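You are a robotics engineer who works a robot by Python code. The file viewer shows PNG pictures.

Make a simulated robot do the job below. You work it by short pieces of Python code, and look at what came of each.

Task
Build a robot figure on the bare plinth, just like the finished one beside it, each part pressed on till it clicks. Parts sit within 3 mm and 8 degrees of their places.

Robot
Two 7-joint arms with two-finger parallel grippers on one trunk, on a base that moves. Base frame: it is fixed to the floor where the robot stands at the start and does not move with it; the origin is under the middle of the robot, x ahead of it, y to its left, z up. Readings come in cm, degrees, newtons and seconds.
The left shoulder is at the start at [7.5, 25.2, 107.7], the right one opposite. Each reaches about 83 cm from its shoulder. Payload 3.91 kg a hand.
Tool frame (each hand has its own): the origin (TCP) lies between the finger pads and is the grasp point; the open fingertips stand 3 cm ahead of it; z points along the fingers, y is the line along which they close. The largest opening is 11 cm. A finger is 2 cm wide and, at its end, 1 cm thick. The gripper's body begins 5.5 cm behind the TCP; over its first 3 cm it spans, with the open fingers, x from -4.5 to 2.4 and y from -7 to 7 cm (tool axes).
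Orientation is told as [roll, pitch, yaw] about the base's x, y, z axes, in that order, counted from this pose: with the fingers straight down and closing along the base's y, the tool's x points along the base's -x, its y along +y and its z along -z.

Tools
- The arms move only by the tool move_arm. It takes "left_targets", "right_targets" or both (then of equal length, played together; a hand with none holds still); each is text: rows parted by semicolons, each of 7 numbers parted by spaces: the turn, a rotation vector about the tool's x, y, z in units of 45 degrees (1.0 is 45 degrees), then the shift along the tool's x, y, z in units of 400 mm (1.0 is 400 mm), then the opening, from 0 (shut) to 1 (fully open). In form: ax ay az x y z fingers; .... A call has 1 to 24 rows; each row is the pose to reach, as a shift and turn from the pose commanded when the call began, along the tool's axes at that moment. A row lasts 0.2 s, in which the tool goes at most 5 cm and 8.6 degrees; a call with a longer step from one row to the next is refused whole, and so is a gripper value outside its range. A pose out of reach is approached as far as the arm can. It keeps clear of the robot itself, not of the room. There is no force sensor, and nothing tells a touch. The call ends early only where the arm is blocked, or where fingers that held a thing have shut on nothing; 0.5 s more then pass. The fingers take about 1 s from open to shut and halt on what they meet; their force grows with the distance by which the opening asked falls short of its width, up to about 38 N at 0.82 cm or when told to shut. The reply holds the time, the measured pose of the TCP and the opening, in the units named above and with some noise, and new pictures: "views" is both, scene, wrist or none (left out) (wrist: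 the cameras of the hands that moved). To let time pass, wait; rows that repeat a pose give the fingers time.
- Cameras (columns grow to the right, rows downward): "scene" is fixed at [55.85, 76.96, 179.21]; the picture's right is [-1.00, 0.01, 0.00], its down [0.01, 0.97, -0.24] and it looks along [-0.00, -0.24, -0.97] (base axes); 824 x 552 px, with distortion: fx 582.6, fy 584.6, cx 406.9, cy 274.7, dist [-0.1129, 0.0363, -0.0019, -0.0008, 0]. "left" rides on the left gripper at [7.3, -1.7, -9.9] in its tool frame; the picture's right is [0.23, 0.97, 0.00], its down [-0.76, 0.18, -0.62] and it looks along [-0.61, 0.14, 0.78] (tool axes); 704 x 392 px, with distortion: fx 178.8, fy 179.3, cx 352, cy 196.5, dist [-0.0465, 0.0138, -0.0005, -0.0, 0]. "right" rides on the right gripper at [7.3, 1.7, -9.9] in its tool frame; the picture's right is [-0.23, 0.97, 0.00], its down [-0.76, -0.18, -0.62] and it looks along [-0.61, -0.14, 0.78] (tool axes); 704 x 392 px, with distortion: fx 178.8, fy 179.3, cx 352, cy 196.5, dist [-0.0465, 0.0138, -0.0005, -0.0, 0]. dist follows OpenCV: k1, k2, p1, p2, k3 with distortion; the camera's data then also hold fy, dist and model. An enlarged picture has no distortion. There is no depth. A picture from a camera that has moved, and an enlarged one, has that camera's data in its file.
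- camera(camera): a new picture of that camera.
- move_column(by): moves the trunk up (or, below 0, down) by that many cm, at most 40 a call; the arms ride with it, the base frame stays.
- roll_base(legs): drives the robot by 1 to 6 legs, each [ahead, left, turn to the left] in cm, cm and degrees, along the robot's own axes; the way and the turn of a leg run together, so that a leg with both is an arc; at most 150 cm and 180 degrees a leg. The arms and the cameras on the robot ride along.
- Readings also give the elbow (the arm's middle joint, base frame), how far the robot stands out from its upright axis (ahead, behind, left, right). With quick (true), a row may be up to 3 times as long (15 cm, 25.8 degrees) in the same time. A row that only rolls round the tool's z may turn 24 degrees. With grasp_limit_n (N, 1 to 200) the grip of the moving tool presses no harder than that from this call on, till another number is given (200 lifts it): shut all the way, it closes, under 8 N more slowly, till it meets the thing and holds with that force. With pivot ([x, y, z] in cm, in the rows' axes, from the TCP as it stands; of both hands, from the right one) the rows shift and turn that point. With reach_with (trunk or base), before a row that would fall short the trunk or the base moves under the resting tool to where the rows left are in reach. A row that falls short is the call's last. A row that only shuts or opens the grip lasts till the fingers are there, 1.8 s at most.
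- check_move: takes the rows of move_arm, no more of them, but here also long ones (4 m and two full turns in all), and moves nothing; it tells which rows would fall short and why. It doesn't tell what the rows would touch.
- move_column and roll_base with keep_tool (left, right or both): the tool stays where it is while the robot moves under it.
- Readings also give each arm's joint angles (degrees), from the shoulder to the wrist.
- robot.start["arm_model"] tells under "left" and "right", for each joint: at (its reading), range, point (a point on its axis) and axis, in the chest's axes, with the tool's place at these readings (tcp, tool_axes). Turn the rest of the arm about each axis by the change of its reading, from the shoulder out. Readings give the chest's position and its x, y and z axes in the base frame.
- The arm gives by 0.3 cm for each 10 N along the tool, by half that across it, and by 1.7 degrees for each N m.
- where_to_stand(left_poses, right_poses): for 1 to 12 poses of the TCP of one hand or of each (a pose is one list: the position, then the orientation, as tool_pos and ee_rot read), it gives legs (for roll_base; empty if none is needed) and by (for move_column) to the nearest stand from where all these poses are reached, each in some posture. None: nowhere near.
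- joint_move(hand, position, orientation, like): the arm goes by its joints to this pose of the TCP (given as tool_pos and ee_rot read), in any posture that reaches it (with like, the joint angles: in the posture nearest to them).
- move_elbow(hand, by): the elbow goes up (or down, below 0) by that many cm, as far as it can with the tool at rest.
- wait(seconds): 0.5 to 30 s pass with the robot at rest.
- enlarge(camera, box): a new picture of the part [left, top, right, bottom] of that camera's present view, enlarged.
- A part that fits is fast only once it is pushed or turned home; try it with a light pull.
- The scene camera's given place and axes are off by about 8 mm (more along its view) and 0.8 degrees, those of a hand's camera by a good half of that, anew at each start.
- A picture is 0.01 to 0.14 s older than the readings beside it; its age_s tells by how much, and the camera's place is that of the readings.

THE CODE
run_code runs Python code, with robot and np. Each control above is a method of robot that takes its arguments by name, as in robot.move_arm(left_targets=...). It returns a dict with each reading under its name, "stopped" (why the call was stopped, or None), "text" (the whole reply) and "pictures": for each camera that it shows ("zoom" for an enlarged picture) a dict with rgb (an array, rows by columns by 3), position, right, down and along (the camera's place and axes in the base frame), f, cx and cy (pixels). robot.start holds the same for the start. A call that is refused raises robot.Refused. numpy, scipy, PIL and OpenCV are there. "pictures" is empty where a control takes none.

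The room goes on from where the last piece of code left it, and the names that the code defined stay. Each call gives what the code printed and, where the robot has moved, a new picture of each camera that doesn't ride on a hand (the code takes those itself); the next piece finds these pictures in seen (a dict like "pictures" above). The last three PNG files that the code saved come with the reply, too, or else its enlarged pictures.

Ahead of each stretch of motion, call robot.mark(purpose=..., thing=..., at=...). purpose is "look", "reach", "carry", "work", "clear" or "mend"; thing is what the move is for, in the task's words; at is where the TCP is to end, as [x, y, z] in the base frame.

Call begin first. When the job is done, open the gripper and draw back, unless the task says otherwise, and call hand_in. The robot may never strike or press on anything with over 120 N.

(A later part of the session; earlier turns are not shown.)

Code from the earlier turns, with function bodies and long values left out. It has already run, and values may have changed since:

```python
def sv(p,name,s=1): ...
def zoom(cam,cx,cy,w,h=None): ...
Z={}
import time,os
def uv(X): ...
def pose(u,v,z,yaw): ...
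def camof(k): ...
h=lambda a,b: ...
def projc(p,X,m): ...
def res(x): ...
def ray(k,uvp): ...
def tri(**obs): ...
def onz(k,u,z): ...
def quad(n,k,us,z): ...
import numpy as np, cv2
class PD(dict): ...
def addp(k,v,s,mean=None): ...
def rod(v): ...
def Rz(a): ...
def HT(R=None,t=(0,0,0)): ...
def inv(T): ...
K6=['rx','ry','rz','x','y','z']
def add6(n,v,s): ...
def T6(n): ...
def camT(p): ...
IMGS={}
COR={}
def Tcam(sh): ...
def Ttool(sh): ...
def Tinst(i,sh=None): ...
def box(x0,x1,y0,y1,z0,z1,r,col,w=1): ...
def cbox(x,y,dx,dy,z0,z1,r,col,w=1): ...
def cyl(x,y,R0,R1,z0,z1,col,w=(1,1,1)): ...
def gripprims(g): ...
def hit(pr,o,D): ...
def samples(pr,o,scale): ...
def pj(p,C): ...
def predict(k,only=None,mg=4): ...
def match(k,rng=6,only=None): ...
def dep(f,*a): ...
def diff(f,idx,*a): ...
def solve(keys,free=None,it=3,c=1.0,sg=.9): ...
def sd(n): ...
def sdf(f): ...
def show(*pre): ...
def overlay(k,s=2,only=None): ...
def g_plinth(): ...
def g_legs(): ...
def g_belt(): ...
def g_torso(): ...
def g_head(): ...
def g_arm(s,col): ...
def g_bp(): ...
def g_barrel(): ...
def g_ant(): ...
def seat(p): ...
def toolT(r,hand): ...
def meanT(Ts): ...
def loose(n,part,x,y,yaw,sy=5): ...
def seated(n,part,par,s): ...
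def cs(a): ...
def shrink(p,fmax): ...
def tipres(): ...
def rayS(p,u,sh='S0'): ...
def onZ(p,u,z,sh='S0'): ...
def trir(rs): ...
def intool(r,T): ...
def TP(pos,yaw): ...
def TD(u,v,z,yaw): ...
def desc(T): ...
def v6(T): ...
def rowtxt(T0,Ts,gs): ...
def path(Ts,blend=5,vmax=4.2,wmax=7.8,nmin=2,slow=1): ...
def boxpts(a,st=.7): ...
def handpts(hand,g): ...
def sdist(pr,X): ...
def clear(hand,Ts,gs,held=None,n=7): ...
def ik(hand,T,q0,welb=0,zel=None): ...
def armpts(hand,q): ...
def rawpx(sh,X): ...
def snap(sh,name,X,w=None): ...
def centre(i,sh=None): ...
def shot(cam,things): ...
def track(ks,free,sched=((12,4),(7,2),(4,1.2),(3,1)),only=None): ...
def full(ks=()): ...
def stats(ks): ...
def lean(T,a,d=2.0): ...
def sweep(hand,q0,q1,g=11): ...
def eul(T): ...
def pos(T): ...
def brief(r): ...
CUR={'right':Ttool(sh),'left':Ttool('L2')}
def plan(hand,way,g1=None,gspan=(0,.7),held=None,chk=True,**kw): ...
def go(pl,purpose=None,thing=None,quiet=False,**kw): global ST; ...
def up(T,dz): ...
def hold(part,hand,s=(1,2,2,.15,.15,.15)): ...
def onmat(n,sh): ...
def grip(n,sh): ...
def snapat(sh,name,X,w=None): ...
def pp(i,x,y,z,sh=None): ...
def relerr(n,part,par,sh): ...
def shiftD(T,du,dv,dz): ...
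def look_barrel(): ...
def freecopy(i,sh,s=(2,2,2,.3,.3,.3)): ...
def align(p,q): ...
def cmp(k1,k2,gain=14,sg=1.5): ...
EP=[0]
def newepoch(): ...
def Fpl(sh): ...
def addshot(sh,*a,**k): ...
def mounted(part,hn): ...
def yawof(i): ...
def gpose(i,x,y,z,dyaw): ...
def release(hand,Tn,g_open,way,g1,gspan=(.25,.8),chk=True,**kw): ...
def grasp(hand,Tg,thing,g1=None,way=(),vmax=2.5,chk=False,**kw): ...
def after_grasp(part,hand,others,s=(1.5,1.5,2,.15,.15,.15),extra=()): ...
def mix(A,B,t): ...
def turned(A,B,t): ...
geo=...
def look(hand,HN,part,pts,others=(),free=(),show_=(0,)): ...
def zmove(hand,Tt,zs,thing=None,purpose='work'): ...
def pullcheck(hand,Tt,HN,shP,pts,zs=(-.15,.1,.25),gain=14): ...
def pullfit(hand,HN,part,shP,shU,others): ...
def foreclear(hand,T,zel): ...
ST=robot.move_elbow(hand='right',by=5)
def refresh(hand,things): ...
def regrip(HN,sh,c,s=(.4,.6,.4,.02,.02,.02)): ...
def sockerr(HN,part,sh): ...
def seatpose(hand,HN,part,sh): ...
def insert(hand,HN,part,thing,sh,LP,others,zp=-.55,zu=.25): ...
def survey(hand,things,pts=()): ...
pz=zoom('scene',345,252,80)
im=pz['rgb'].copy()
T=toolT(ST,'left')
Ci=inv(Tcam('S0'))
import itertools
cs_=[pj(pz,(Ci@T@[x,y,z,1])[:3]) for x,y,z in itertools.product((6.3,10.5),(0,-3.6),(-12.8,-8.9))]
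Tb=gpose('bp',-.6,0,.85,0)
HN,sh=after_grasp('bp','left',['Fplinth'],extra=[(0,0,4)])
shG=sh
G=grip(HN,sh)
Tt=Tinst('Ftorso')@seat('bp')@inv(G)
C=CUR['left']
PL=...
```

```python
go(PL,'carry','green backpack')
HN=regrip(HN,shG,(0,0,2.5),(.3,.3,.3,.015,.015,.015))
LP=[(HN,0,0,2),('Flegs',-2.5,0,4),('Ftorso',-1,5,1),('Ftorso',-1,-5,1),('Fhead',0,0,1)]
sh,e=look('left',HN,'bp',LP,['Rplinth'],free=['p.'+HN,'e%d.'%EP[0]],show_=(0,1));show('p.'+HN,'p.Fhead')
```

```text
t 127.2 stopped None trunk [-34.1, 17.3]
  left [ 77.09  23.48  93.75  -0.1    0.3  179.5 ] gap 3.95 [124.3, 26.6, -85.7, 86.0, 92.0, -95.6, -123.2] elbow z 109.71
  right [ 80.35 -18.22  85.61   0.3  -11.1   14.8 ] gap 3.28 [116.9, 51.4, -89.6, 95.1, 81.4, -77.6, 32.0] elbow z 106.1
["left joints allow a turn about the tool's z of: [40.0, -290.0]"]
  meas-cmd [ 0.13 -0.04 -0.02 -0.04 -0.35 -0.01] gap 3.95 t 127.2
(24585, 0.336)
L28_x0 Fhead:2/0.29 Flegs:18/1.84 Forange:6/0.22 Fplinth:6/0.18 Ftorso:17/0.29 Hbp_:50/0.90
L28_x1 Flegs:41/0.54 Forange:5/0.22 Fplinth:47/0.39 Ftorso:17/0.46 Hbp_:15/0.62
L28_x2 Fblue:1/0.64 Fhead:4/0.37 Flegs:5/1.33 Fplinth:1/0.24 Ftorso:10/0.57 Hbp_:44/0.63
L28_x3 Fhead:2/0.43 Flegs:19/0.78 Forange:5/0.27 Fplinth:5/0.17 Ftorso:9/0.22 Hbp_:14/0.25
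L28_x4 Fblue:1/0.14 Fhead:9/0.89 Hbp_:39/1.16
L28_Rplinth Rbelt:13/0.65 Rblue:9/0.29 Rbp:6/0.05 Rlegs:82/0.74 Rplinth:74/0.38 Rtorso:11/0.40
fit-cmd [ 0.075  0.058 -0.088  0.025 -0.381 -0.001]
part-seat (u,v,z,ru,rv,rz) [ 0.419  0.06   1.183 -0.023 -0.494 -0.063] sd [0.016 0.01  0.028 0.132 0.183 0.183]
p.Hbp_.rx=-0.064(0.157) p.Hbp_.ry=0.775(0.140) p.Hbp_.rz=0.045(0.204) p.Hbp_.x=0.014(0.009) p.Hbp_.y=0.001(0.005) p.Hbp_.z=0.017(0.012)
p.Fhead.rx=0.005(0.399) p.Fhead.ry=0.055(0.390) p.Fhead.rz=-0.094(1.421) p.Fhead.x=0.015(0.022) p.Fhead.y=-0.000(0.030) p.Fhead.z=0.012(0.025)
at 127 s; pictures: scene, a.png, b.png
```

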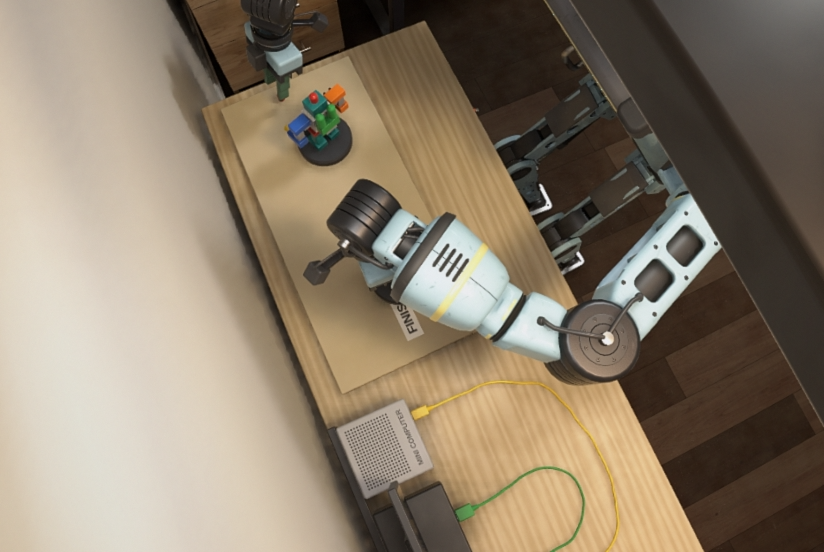

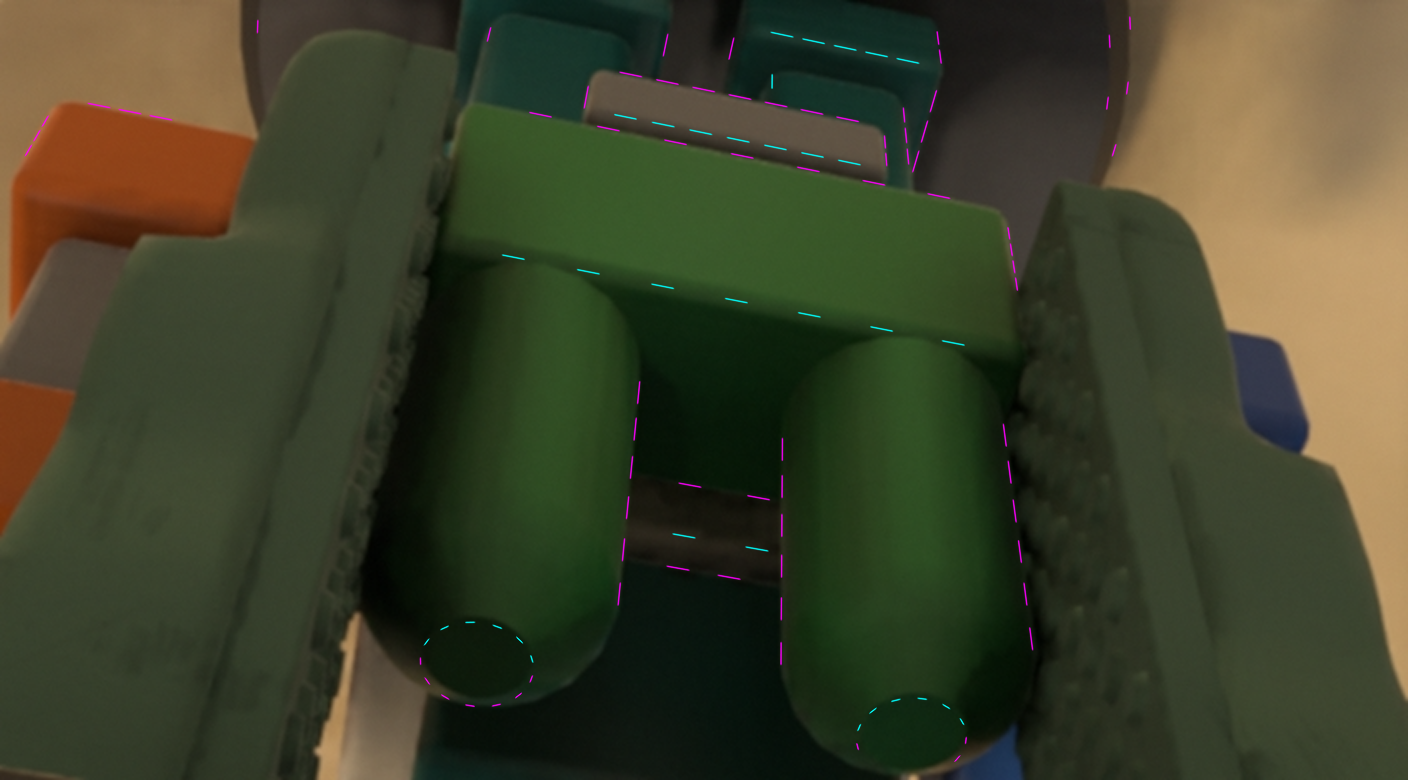

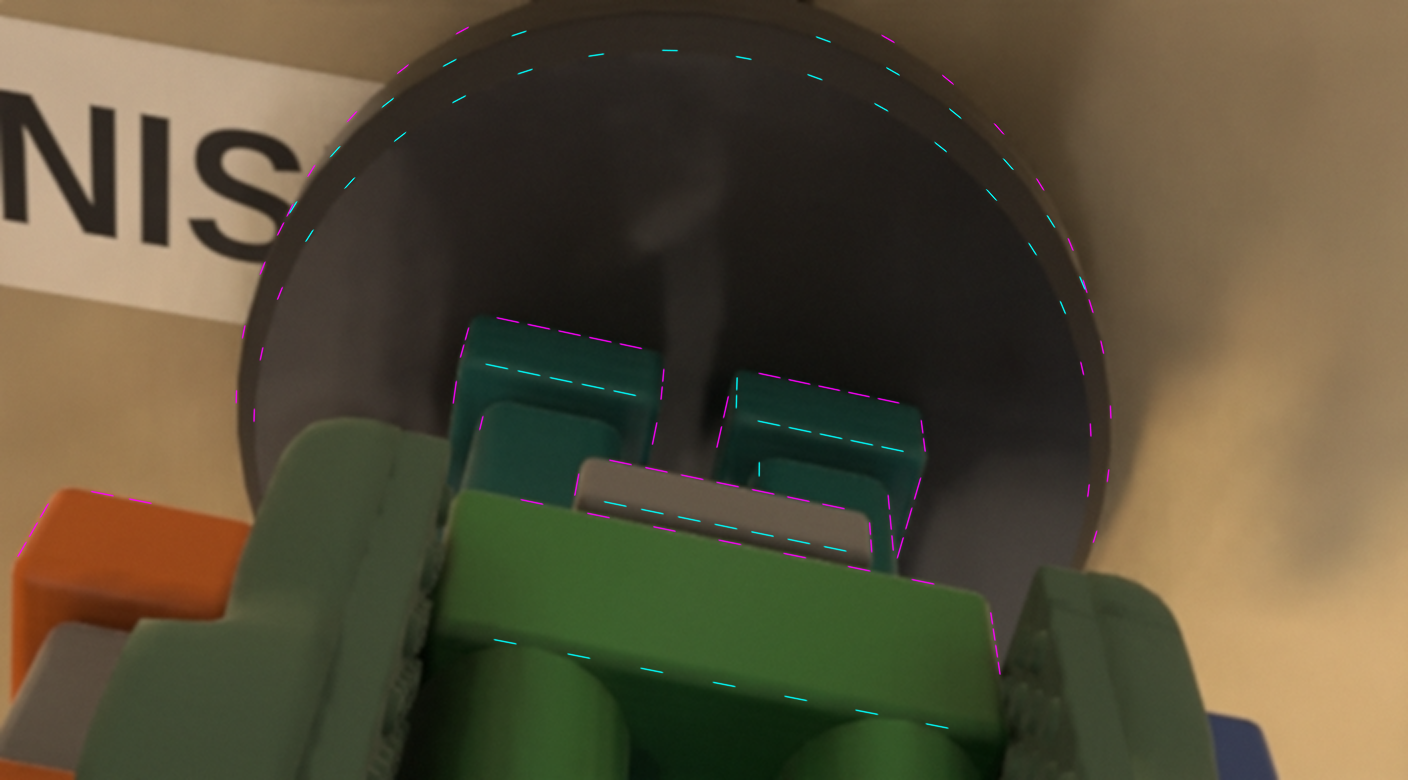

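```python
sv(cmp(shG+'_Hbp',sh+'_x0',14,1.2),'p.png',2)
Tt=seatpose('left',HN,'bp',sh)
go(('left',[shiftD(Tt,.15,0,1.12),shiftD(Tt,.03,0,1.05)],[0,0]),'carry','green backpack',quiet=True)
sh,e=look('left',HN,'bp',LP,['Rplinth'],show_=(0,))
```

```text
meas-cmd [-0.16 -0.05  0.04  0.04  0.33  0.04] gap 3.95 t 128.0
(25164, 0.338)
L29_x0 Fhead:4/0.38 Flegs:13/1.61 Forange:6/0.34 Fplinth:5/0.26 Ftorso:21/0.29 Hbp_:47/0.62
L29_x1 Flegs:45/0.59 Forange:4/0.29 Fplinth:53/0.41 Ftorso:19/0.38 Hbp_:14/0.75
L29_x2 Fhead:5/0.32 Flegs:7/1.42 Fplinth:2/0.03 Ftorso:11/0.27 Hbp_:38/0.50
L29_x3 Fhead:2/0.23 Flegs:21/0.91 Forange:11/0.25 Fplinth:6/0.21 Ftorso:9/0.45 Hbp_:11/0.23
L29_x4 Fhead:8/0.79 Ftorso:2/1.32 Hbp_:32/0.76
L29_Rplinth Rbelt:12/0.56 Rblue:7/0.22 Rbp:6/0.24 Rlegs:79/0.64 Rplinth:71/0.40 Rtorso:8/0.29
fit-cmd [-0.068  0.003 -0.001  0.025  0.307  0.048]
part-seat (u,v,z,ru,rv,rz) [-0.021 -0.004  1.038 -0.05  -0.618  0.032] sd [0.015 0.008 0.026 0.109 0.167 0.142]
at 128 s; pictures: scene, p.png, a.png
```

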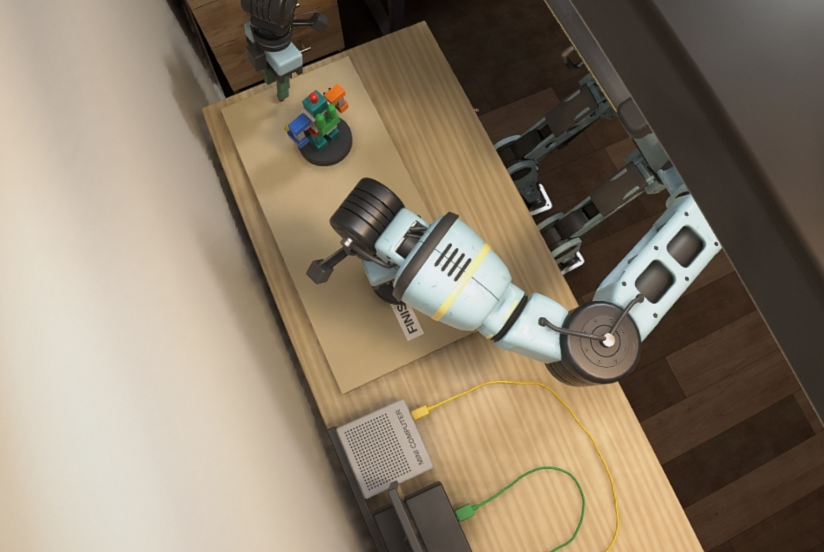

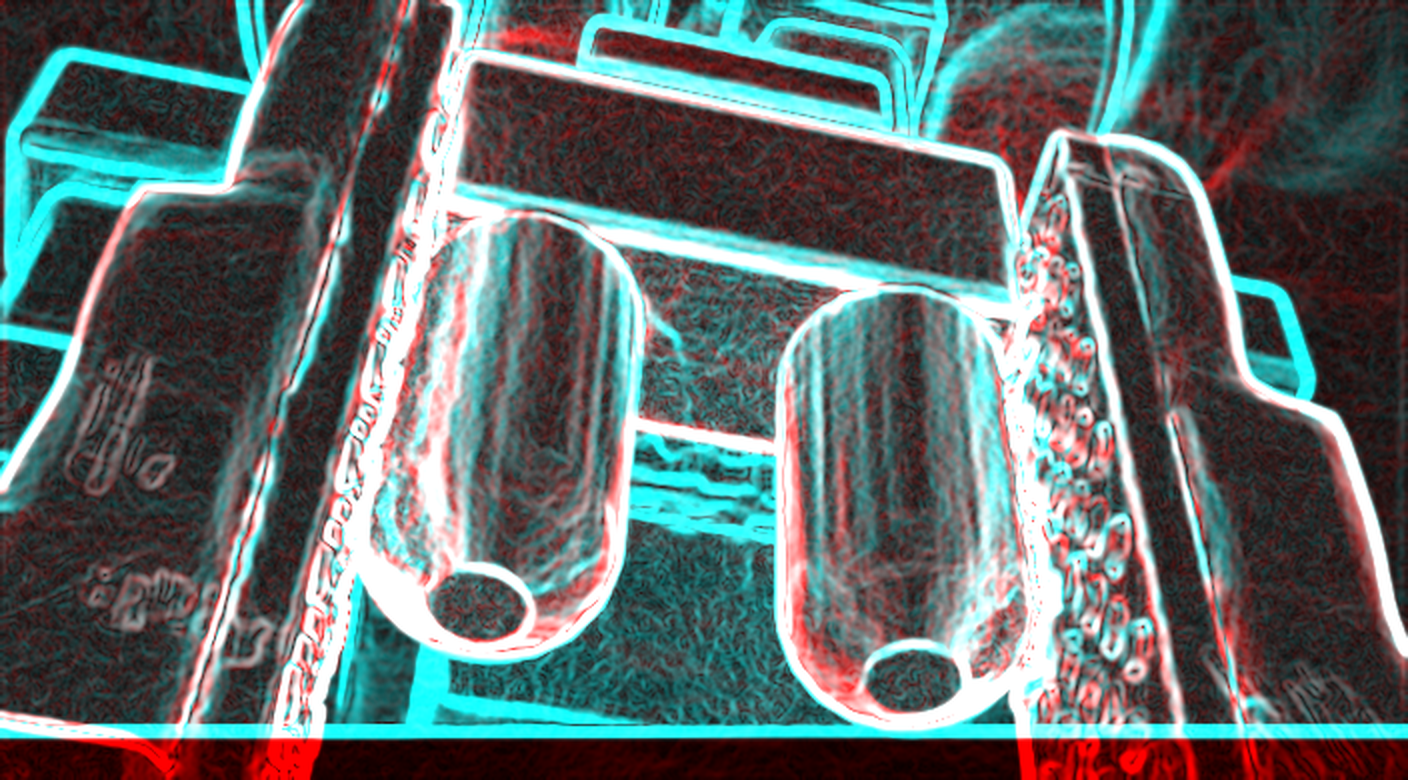

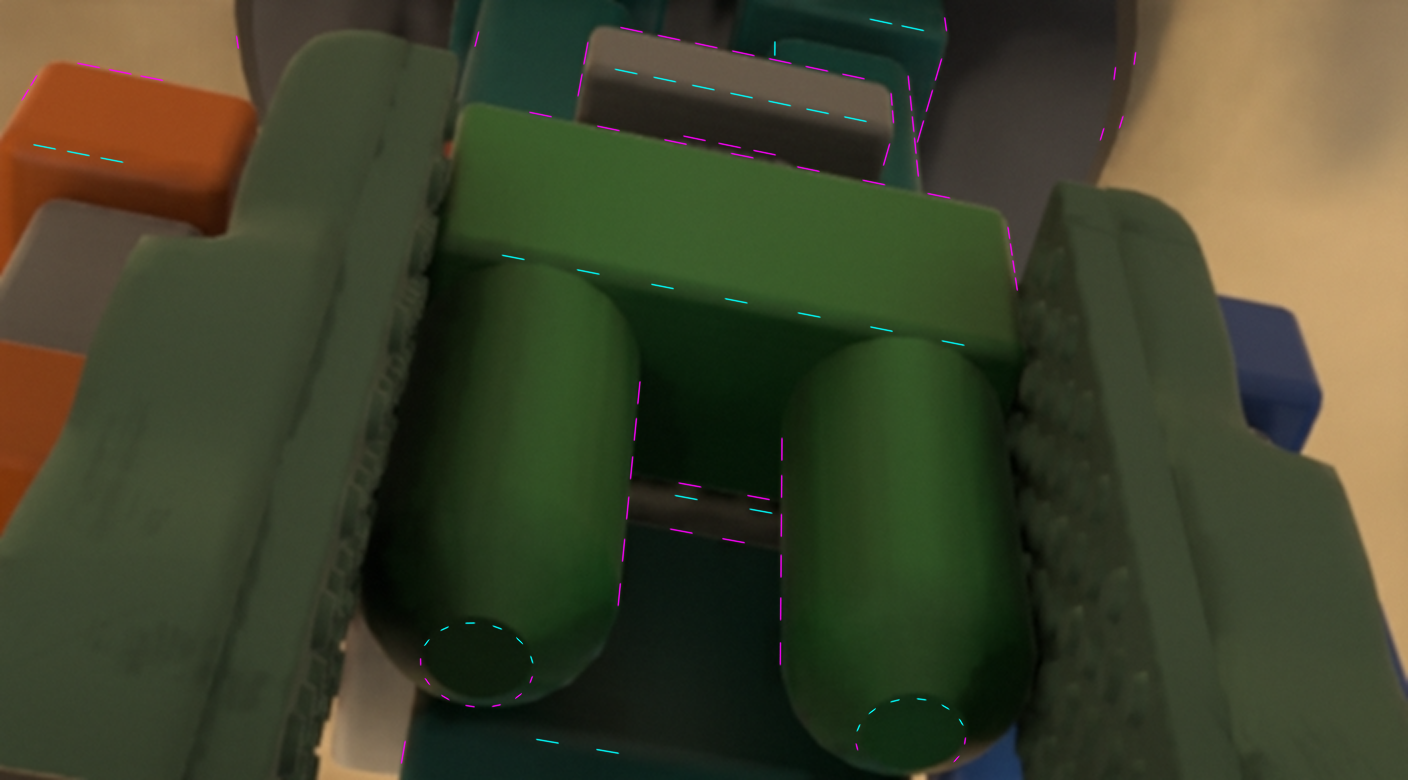

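```python
for k in K6: addp('p.%s.%s'%(HN,k),0,0)
geo=geo.replace("q('h1'),q('h2'),'green',(0,0,1))","q('h1'),q('h2'),'green',(0,0,0))");exec(geo)
for k in list(COR):
    if IMGS[k]['shot'] in ('L28','L29'): match(k,3.5)
full();e=relerr(HN,'bp','Ftorso',sh)
if abs(e[0])<.12: Tt,shP=insert('left',HN,'bp','green backpack',sh,LP,['Rplinth'],zp=-.55,zu=.36)
```

```text
part-seat (u,v,z,ru,rv,rz) [-0.032 -0.007  1.034 -0.16   0.245 -0.024] sd [0.015 0.008 0.025 0.105 0.159 0.142]
  meas-cmd [ 0.08 -0.02 -0.15  0.11 -0.13 -0.03] gap 3.95 t 129.5
  cmd 0.28 -> at 0.13
  meas-cmd [ 0.06 -0.03  0.59  0.11 -0.13 -0.03] gap 3.95 t 130.3
  cmd -0.55 -> at 0.04
(25552, 0.34)
L30_x0 Fhead:3/0.62 Flegs:23/0.39 Forange:3/0.20 Fplinth:6/0.44 Ftorso:8/0.09 Hbp_:29/0.64
L30_x1 Flegs:39/0.31 Forange:3/0.03 Fplinth:43/0.47 Ftorso:8/0.34 Hbp_:14/0.39
L30_x2 Fblue:2/2.22 Fhead:3/0.32 Flegs:1/1.78 Ftorso:1/0.24 Hbp_:23/0.49
L30_x3 Fhead:1/0.52 Flegs:16/0.74 Forange:7/0.17 Fplinth:4/0.28 Ftorso:2/0.19 Hbp_:12/0.67
L30_x4 Fblue:2/2.17 Fhead:4/0.21 Hbp_:6/0.72
L30_Rplinth Rbelt:9/0.52 Rblue:6/0.20 Rbp:3/0.55 Rlegs:90/0.81 Rplinth:71/0.37 Rtorso:6/0.27
fit-cmd [-0.005 -0.025  0.544  0.159 -0.105 -0.028]
part-seat (u,v,z,ru,rv,rz) [-0.021 -0.034 -0.004 -0.258  0.221 -0.003] sd [0.015 0.008 0.026 0.101 0.159 0.129]
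  meas-cmd [ 0.15  0.03 -0.05  0.01  0.07 -0.03] gap 3.95 t 131.4
  cmd 0.36 -> at 0.31
static (183, 0.404) hand moved [0.024 0.04  0.231]
figure against hand, change (rx,ry,rz,x,y,z): [-0.013  0.156  0.016  0.003  0.003 -0.005] sd z 0.019 (173, 0.32)
at 131 s; pictures: scene, p.png, a.png
```

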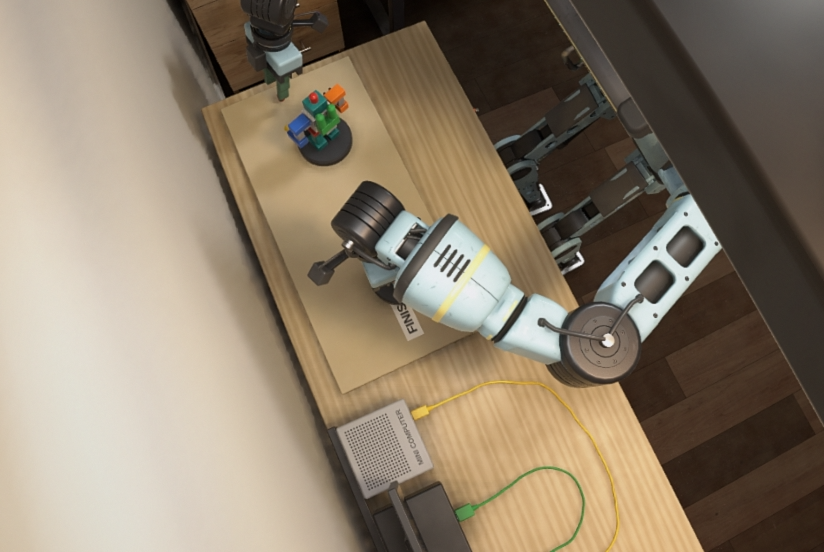

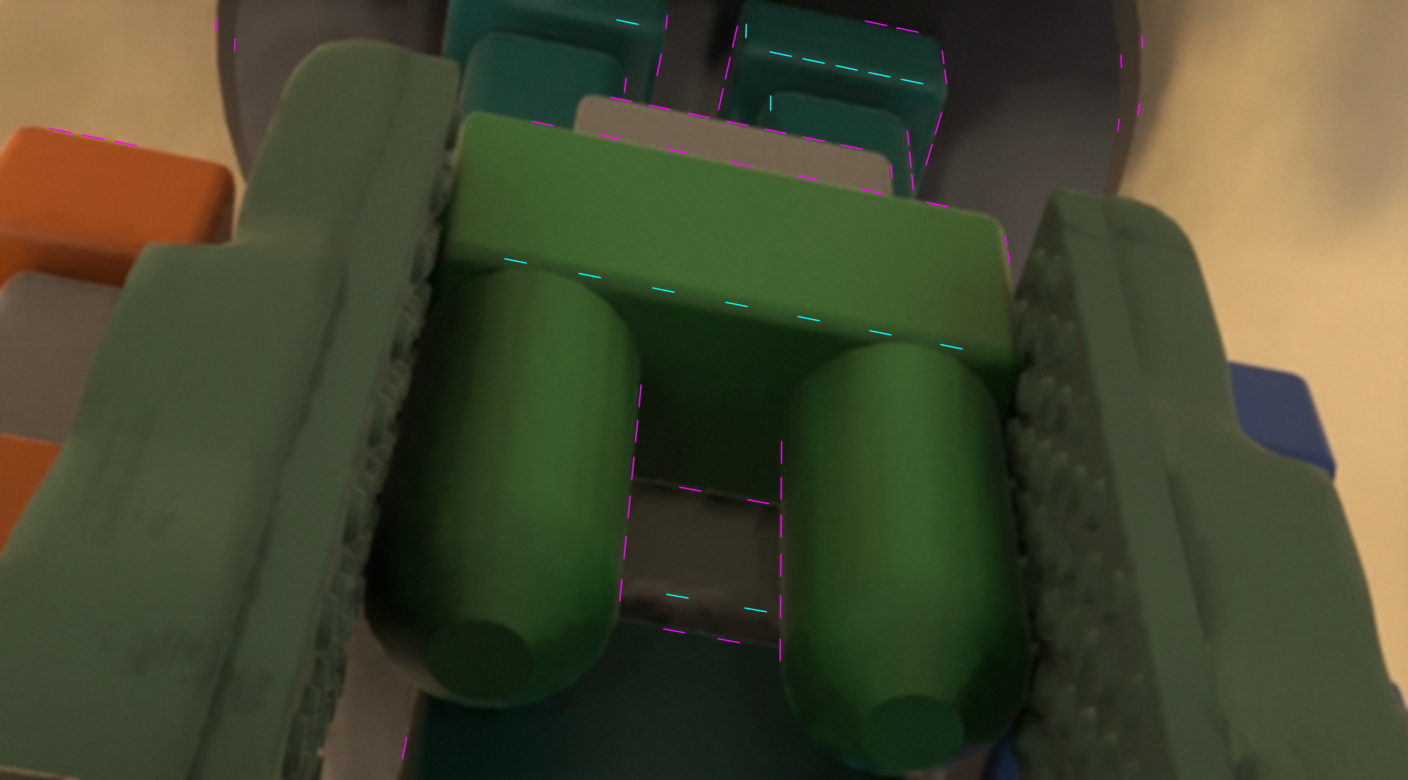

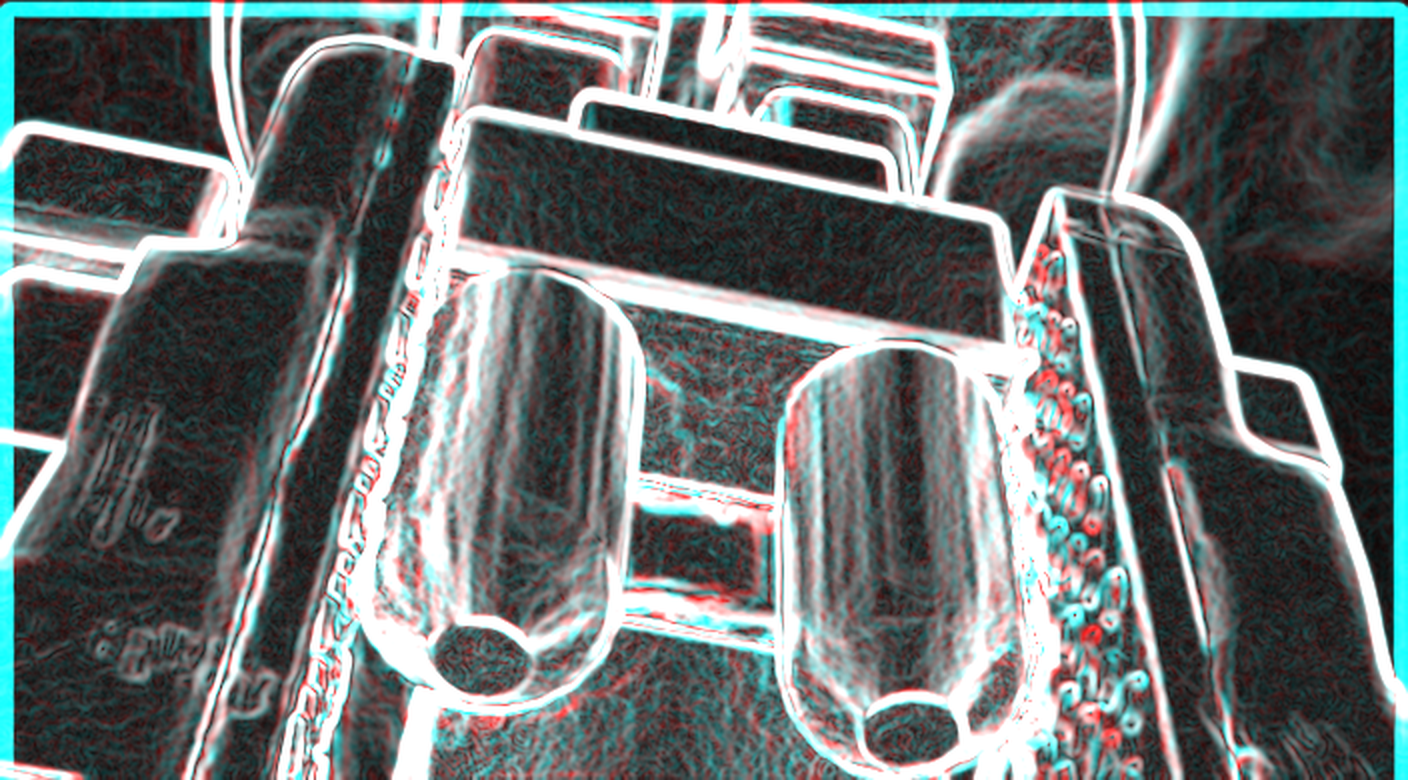

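```python
mounted('bp',HN)
TW=TD(66,46,104,-170)
PL=release('left',up(Tt,-.02),5.4,[shiftD(Tt,.8,0,9),TW],11,gspan=(.4,.95),blend=3,vmax=3.6)
go(PL,'clear','green backpack')
shS,ksS=shot('scene',['Ftorso','Fplinth']);track(ksS,['e%d.'%EP[0]])
shL,ks=shot('left',['Fhead','Flegs']);track(ks,['s.'+shL]);print(full(ks+ksS));stats(ks+ksS);show('e%d.'%EP[0],'p.Fbp','p.Fhead','d.he')
sv(overlay(ksS[0],1.5),'s.png');sv(overlay(ks[0]),'l.png')
sh=refresh('right',['ant','Rplinth','Rbarrel'])
```

```text
15 rows; fing-Ftorso 0.55@0, fing-Fbp 0.69@0, fing-Fblue 0.88@0, fing-Forange 0.89@0, fing-Fhead 1.19@0, body-Fhead 1.48@0, body-Fbp 1.87@0
every row is in reach
t 134.9 stopped None trunk [-34.1, 17.3]
  left [  66.09   45.98  103.88    0.2    -0.4  -170.2 ] gap 11.0 [132.8, 63.8, -78.0, 106.3, 102.0, -110.0, -127.2] elbow z 112.04
  right [ 80.35 -18.21  85.61   0.3  -11.1   14.8 ] gap 3.28 [116.7, 51.3, -89.7, 95.0, 81.3, -77.4, 32.0] elbow z 106.32
["left joints allow a turn about the tool's z of: [40.0, -300.0]"]
  meas-cmd [ 0.09 -0.02 -0.12  0.2  -0.4  -0.2 ] gap 11.0 t 134.9
(26626, 0.34)
L32_Fhead Fbelt:9/0.26 Fblue:10/0.34 Fbp:28/0.55 Fhead:49/0.29 Flegs:1/0.61 Forange:41/0.12 Fplinth:3/0.29 Ftorso:24/0.21 Rlegs:16/0.37 Rplinth:37/0.12
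L32_Flegs Fbarrel:15/0.15 Fbelt:10/0.49 Fblue:3/0.36 Fbp:34/0.87 Fhead:32/0.59 Flegs:8/0.20 Forange:66/0.38 Fplinth:54/0.35 Ftorso:25/0.23
S7_Ftorso Fbarrel:11/0.10 Fbelt:5/0.69 Fblue:37/0.37 Fbp:32/0.45 Fhead:61/0.25 Flegs:10/0.21 Forange:61/0.29 Fplinth:55/0.17 Ftorso:28/0.66
S7_Fplinth Fbarrel:11/0.12 Fbelt:5/0.72 Fblue:23/0.47 Fbp:32/0.46 Fhead:61/0.26 Flegs:11/1.78 Forange:63/0.30 Fplinth:76/0.22 Ftorso:27/0.67
e8.x=57.979(0.009) e8.y=50.631(0.008) e8.a=203.465(0.175)
p.Fbp.rx=-0.093(0.317) p.Fbp.ry=0.091(0.127) p.Fbp.rz=-0.075(0.132) p.Fbp.x=-0.001(0.009) p.Fbp.y=0.010(0.012) p.Fbp.z=0.015(0.022)
p.Fhead.rx=0.040(0.205) p.Fhead.ry=-0.040(0.145) p.Fhead.rz=-0.220(0.134) p.Fhead.x=-0.002(0.005) p.Fhead.y=0.012(0.008) p.Fhead.z=0.001(0.011)
d.he.h=2.414(0.004) d.he.d=2.802(0.002) d.he.w=3.196(0.003) d.he.r=0.143(0.005) d.he.pw=0.395(0.003) d.he.ph=0.681(0.007)
(26793, 0.34)
R29_ant ant:20/0.17
R29_Rplinth Rbarrel:34/0.37 Rlegs:33/0.62 Rplinth:3/1.20
R29_Rbarrel Rbarrel:52/0.36 Rlegs:11/0.32 Rplinth:14/0.44
fit-cmd [ 0.006  0.02  -0.099  0.164 -0.035 -0.073]
at 135 s; pictures: scene, s.png, l.png, a.png
```

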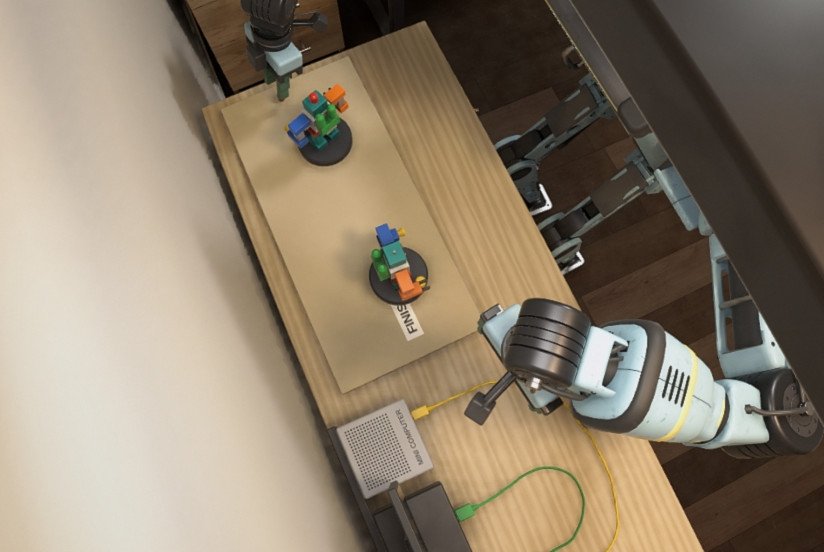

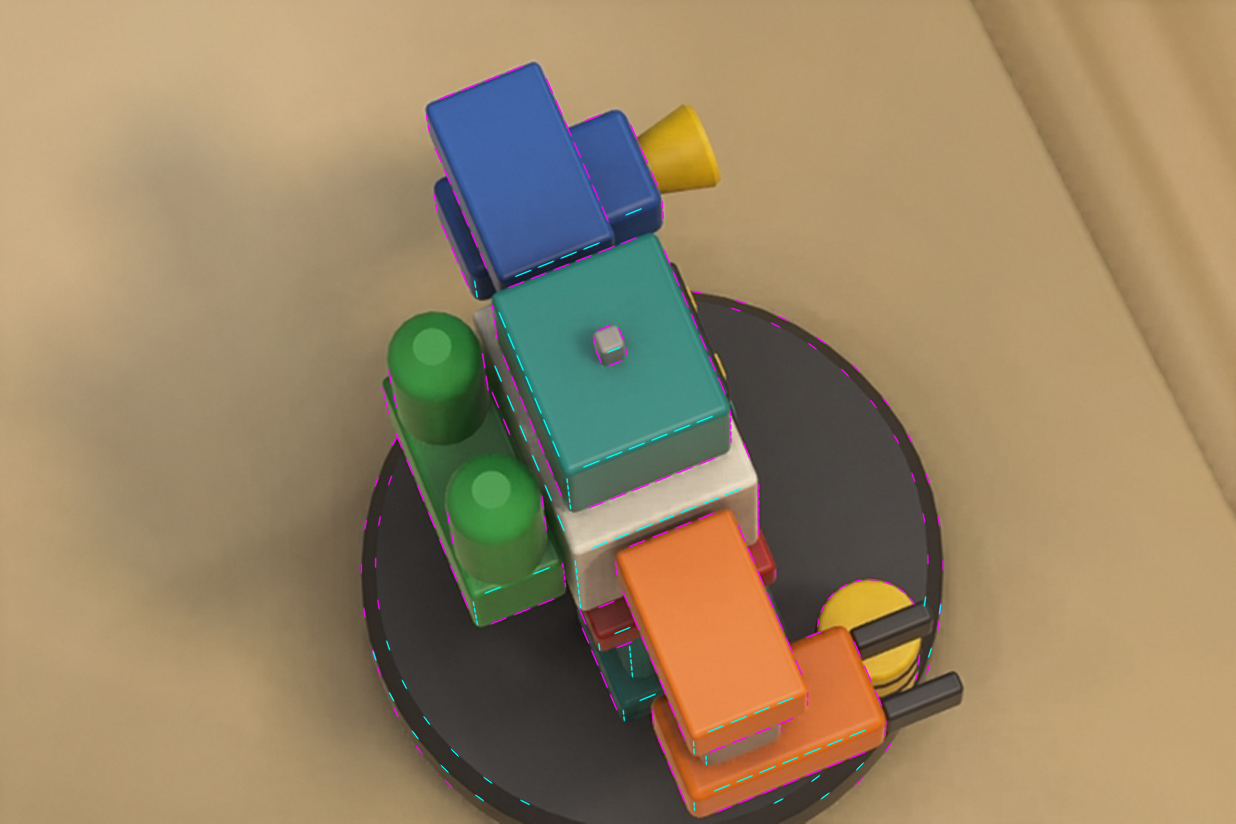

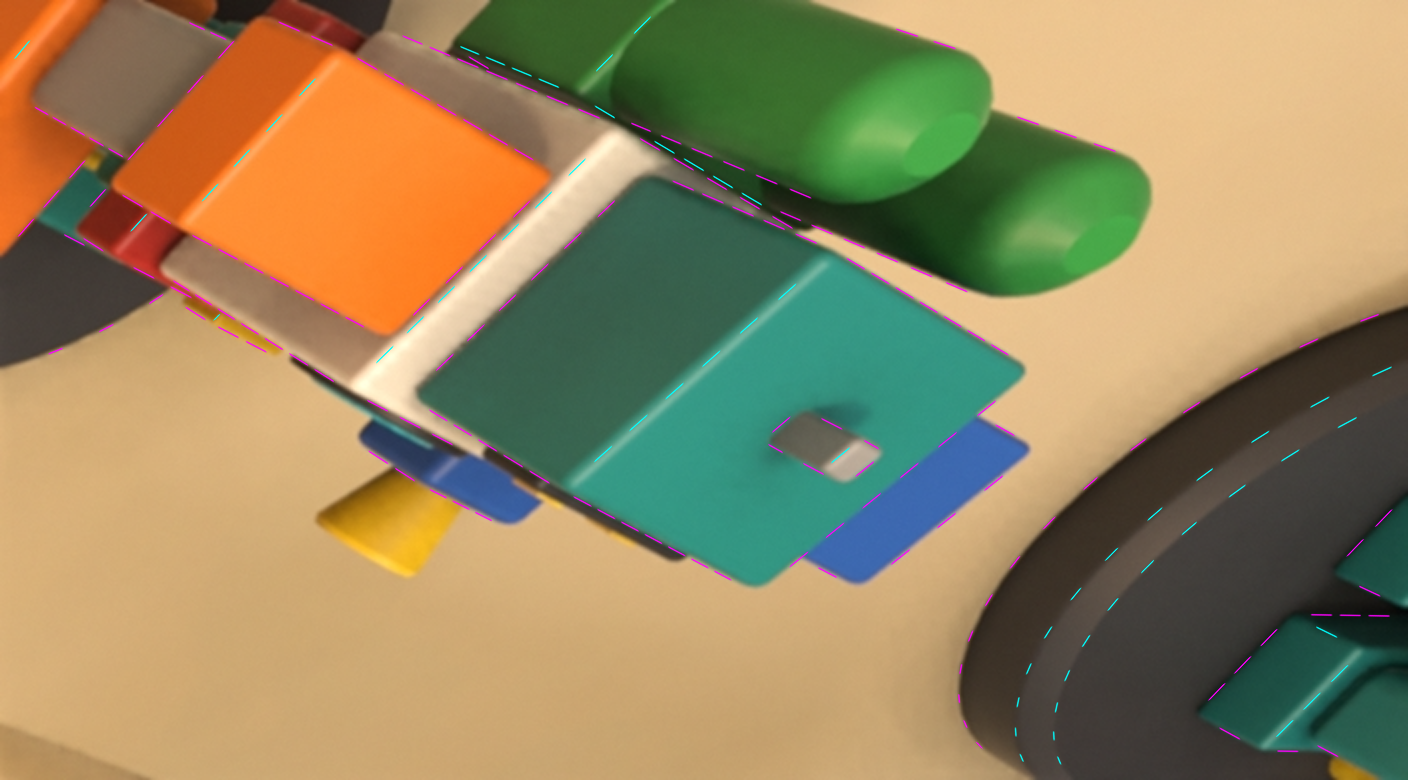

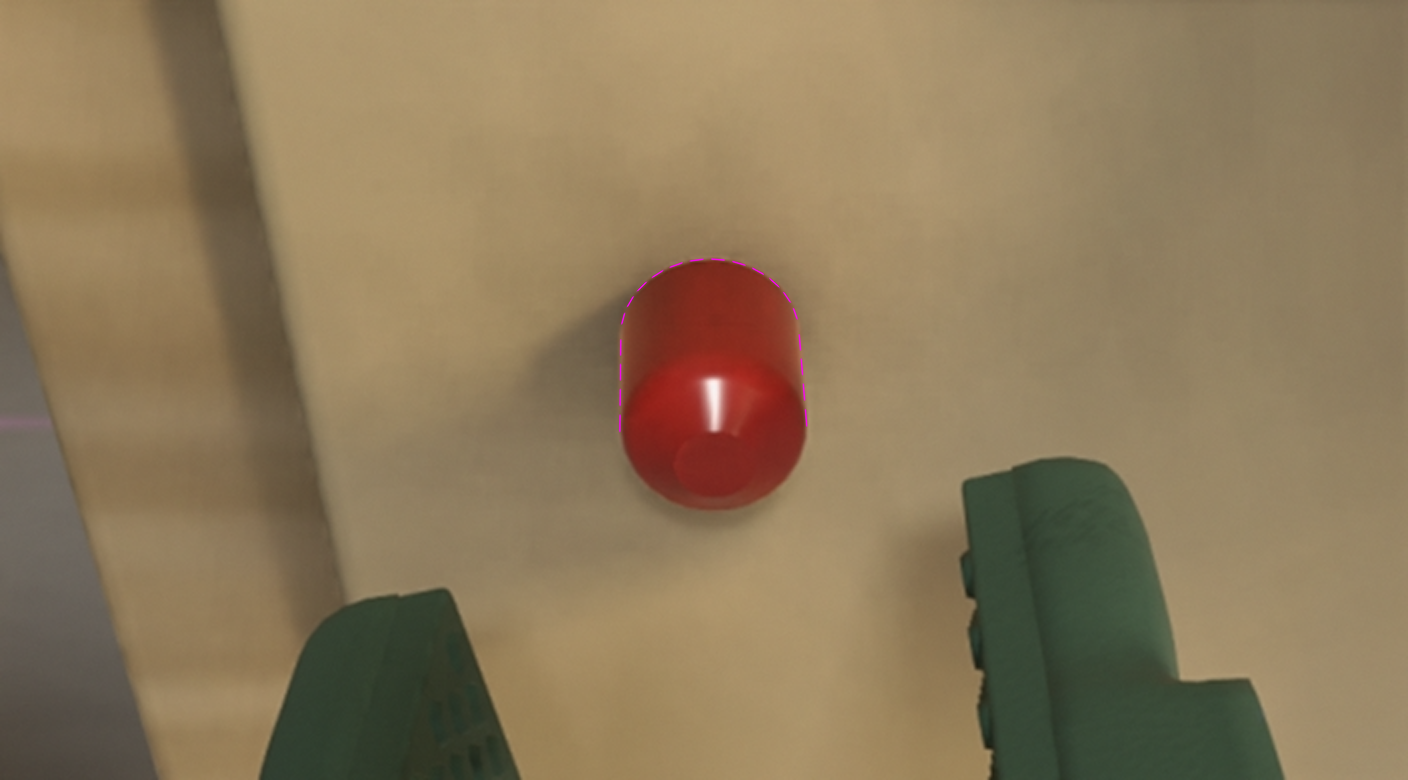

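```python
import inspect
Tg=lean(TP(Tinst('ant')[:3,3]+[0,0,3.42],15),11)
print(desc(Tg) if True else '')
print(desc(CUR['right']))
print(Tinst('ant')[:3,3], matz)
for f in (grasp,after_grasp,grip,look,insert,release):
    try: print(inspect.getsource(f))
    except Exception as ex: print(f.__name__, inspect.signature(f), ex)
```

```text
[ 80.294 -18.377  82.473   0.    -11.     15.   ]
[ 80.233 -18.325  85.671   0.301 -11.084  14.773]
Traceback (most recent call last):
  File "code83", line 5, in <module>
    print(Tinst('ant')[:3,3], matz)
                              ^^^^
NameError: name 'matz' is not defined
at 135 s; pictures: none, as the robot has not moved
```

```python
print(Tinst('ant')[:3,3])
r=robot.camera(camera='right')
from PIL import Image
im=r['pictures']['right']['rgb']
Image.fromarray(im).resize((1408,784),Image.LANCZOS).save('r.png')
```

```text
[81.314 15.118 79.09 ]
at 135 s; pictures: r.png
```

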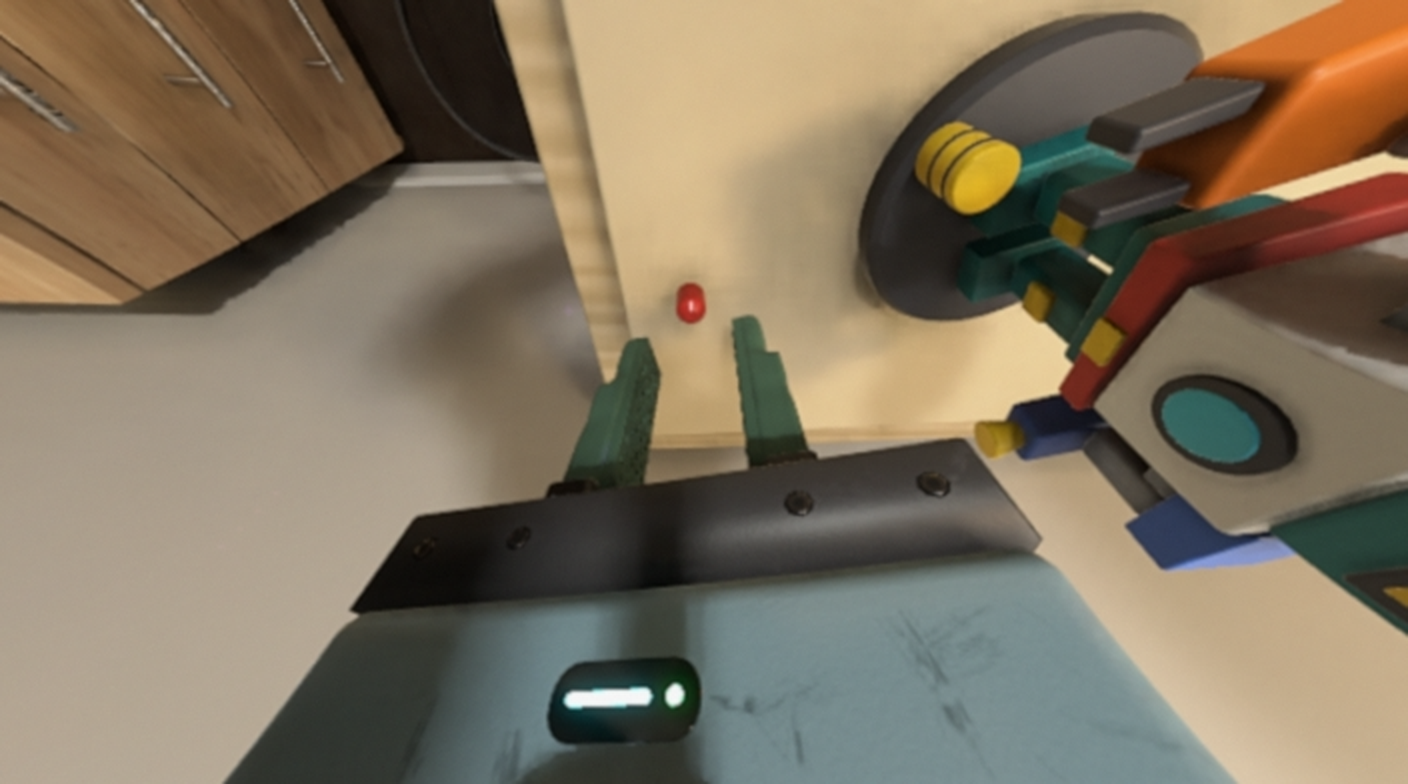

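```python
print(np.round(inv(Tg)@Tinst('ant'),3))
PL=plan('right',[Tg],None,vmax=2.5,nmin=3)
print(seat('ant'))
```

```text
[[-0.77  -0.608 -0.191  0.271]
 [-0.62   0.785  0.     0.   ]
 [ 0.15   0.118 -0.982  3.394]
 [ 0.     0.     0.     1.   ]]
4 rows; fing-mat 0.25@3, fing-ant 0.94@2, body-Rorange 3.62@3, body-ant 4.54@3, fing-Rplinth 4.67@3, body-Rblue 4.90@3, body-Rbarrel 5.30@3
every row is in reach
[[1.    0.    0.    0.   ]
 [0.    1.    0.    0.   ]
 [0.    0.    1.    2.414]
 [0.    0.    0.    1.   ]]
at 135 s; pictures: scene
```

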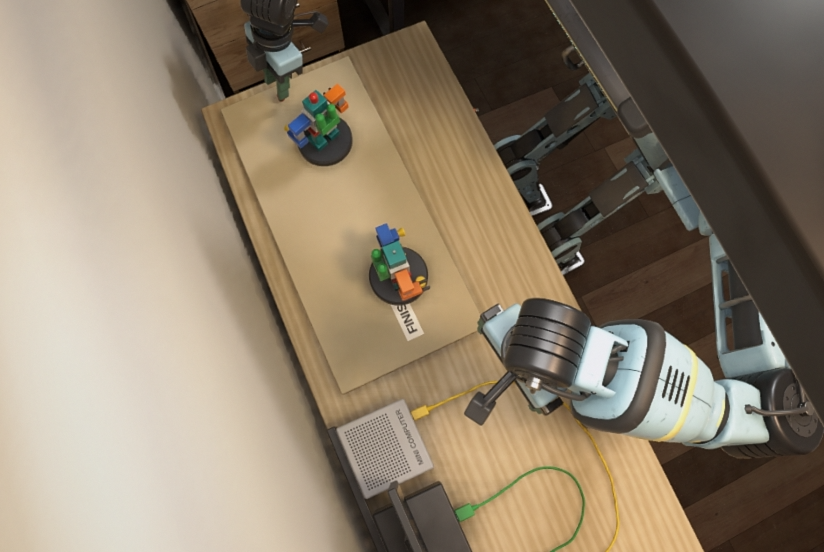

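```python
grasp('right',Tg,'red antenna')
HN,sh=after_grasp('ant','right',['Rplinth','Rbarrel'],s=(1.5,1.5,0,.15,.15,.15)); G=grip(HN,sh)
```

```text
t 136.5 stopped None trunk [-34.1, 17.3]
  left [  66.11   45.96  103.88    0.1    -0.4  -170.2 ] gap 11.0 [132.8, 63.7, -78.0, 106.3, 102.0, -110.0, -127.2] elbow z 112.04
  right [ 80.47 -18.46  82.5   -0.1  -10.9   15.3 ] gap 1.29 [113.5, 50.5, -90.5, 93.6, 79.0, -74.7, 31.4] elbow z 104.55
["right joints allow a turn about the tool's z of: [140.0, -200.0]"]
  meas-cmd [ 0.18 -0.08  0.03 -0.1   0.1   0.3 ] gap 1.29 t 136.5
(137, 0.506)
(26930, 0.341)
R30_Hant Hant:13/0.28
R30_Rplinth Rbarrel:32/0.80 Rlegs:29/0.47 Rplinth:1/1.80
R30_Rbarrel Rbarrel:51/0.47 Rlegs:4/1.28 Rplinth:7/0.45
p.Hant.rx=0.162(0.387) p.Hant.ry=-0.095(0.388) p.Hant.rz=0.000(0.000) p.Hant.x=0.014(0.022) p.Hant.y=-0.046(0.014) p.Hant.z=-0.002(0.046)
matz=79.092(0.041)
fit-cmd [ 0.066  0.007  0.007 -0.129  0.197  0.307]
moved by [ 0.063 -0.025  0.001 -0.059 -0.019  0.283]
[[-0.771 -0.609 -0.188  0.289]
 [-0.62   0.785 -0.001 -0.045]
 [ 0.148  0.115 -0.982  3.393]
 [ 0.     0.     0.     1.   ]]
at 137 s; pictures: scene, c.png, a.png
```

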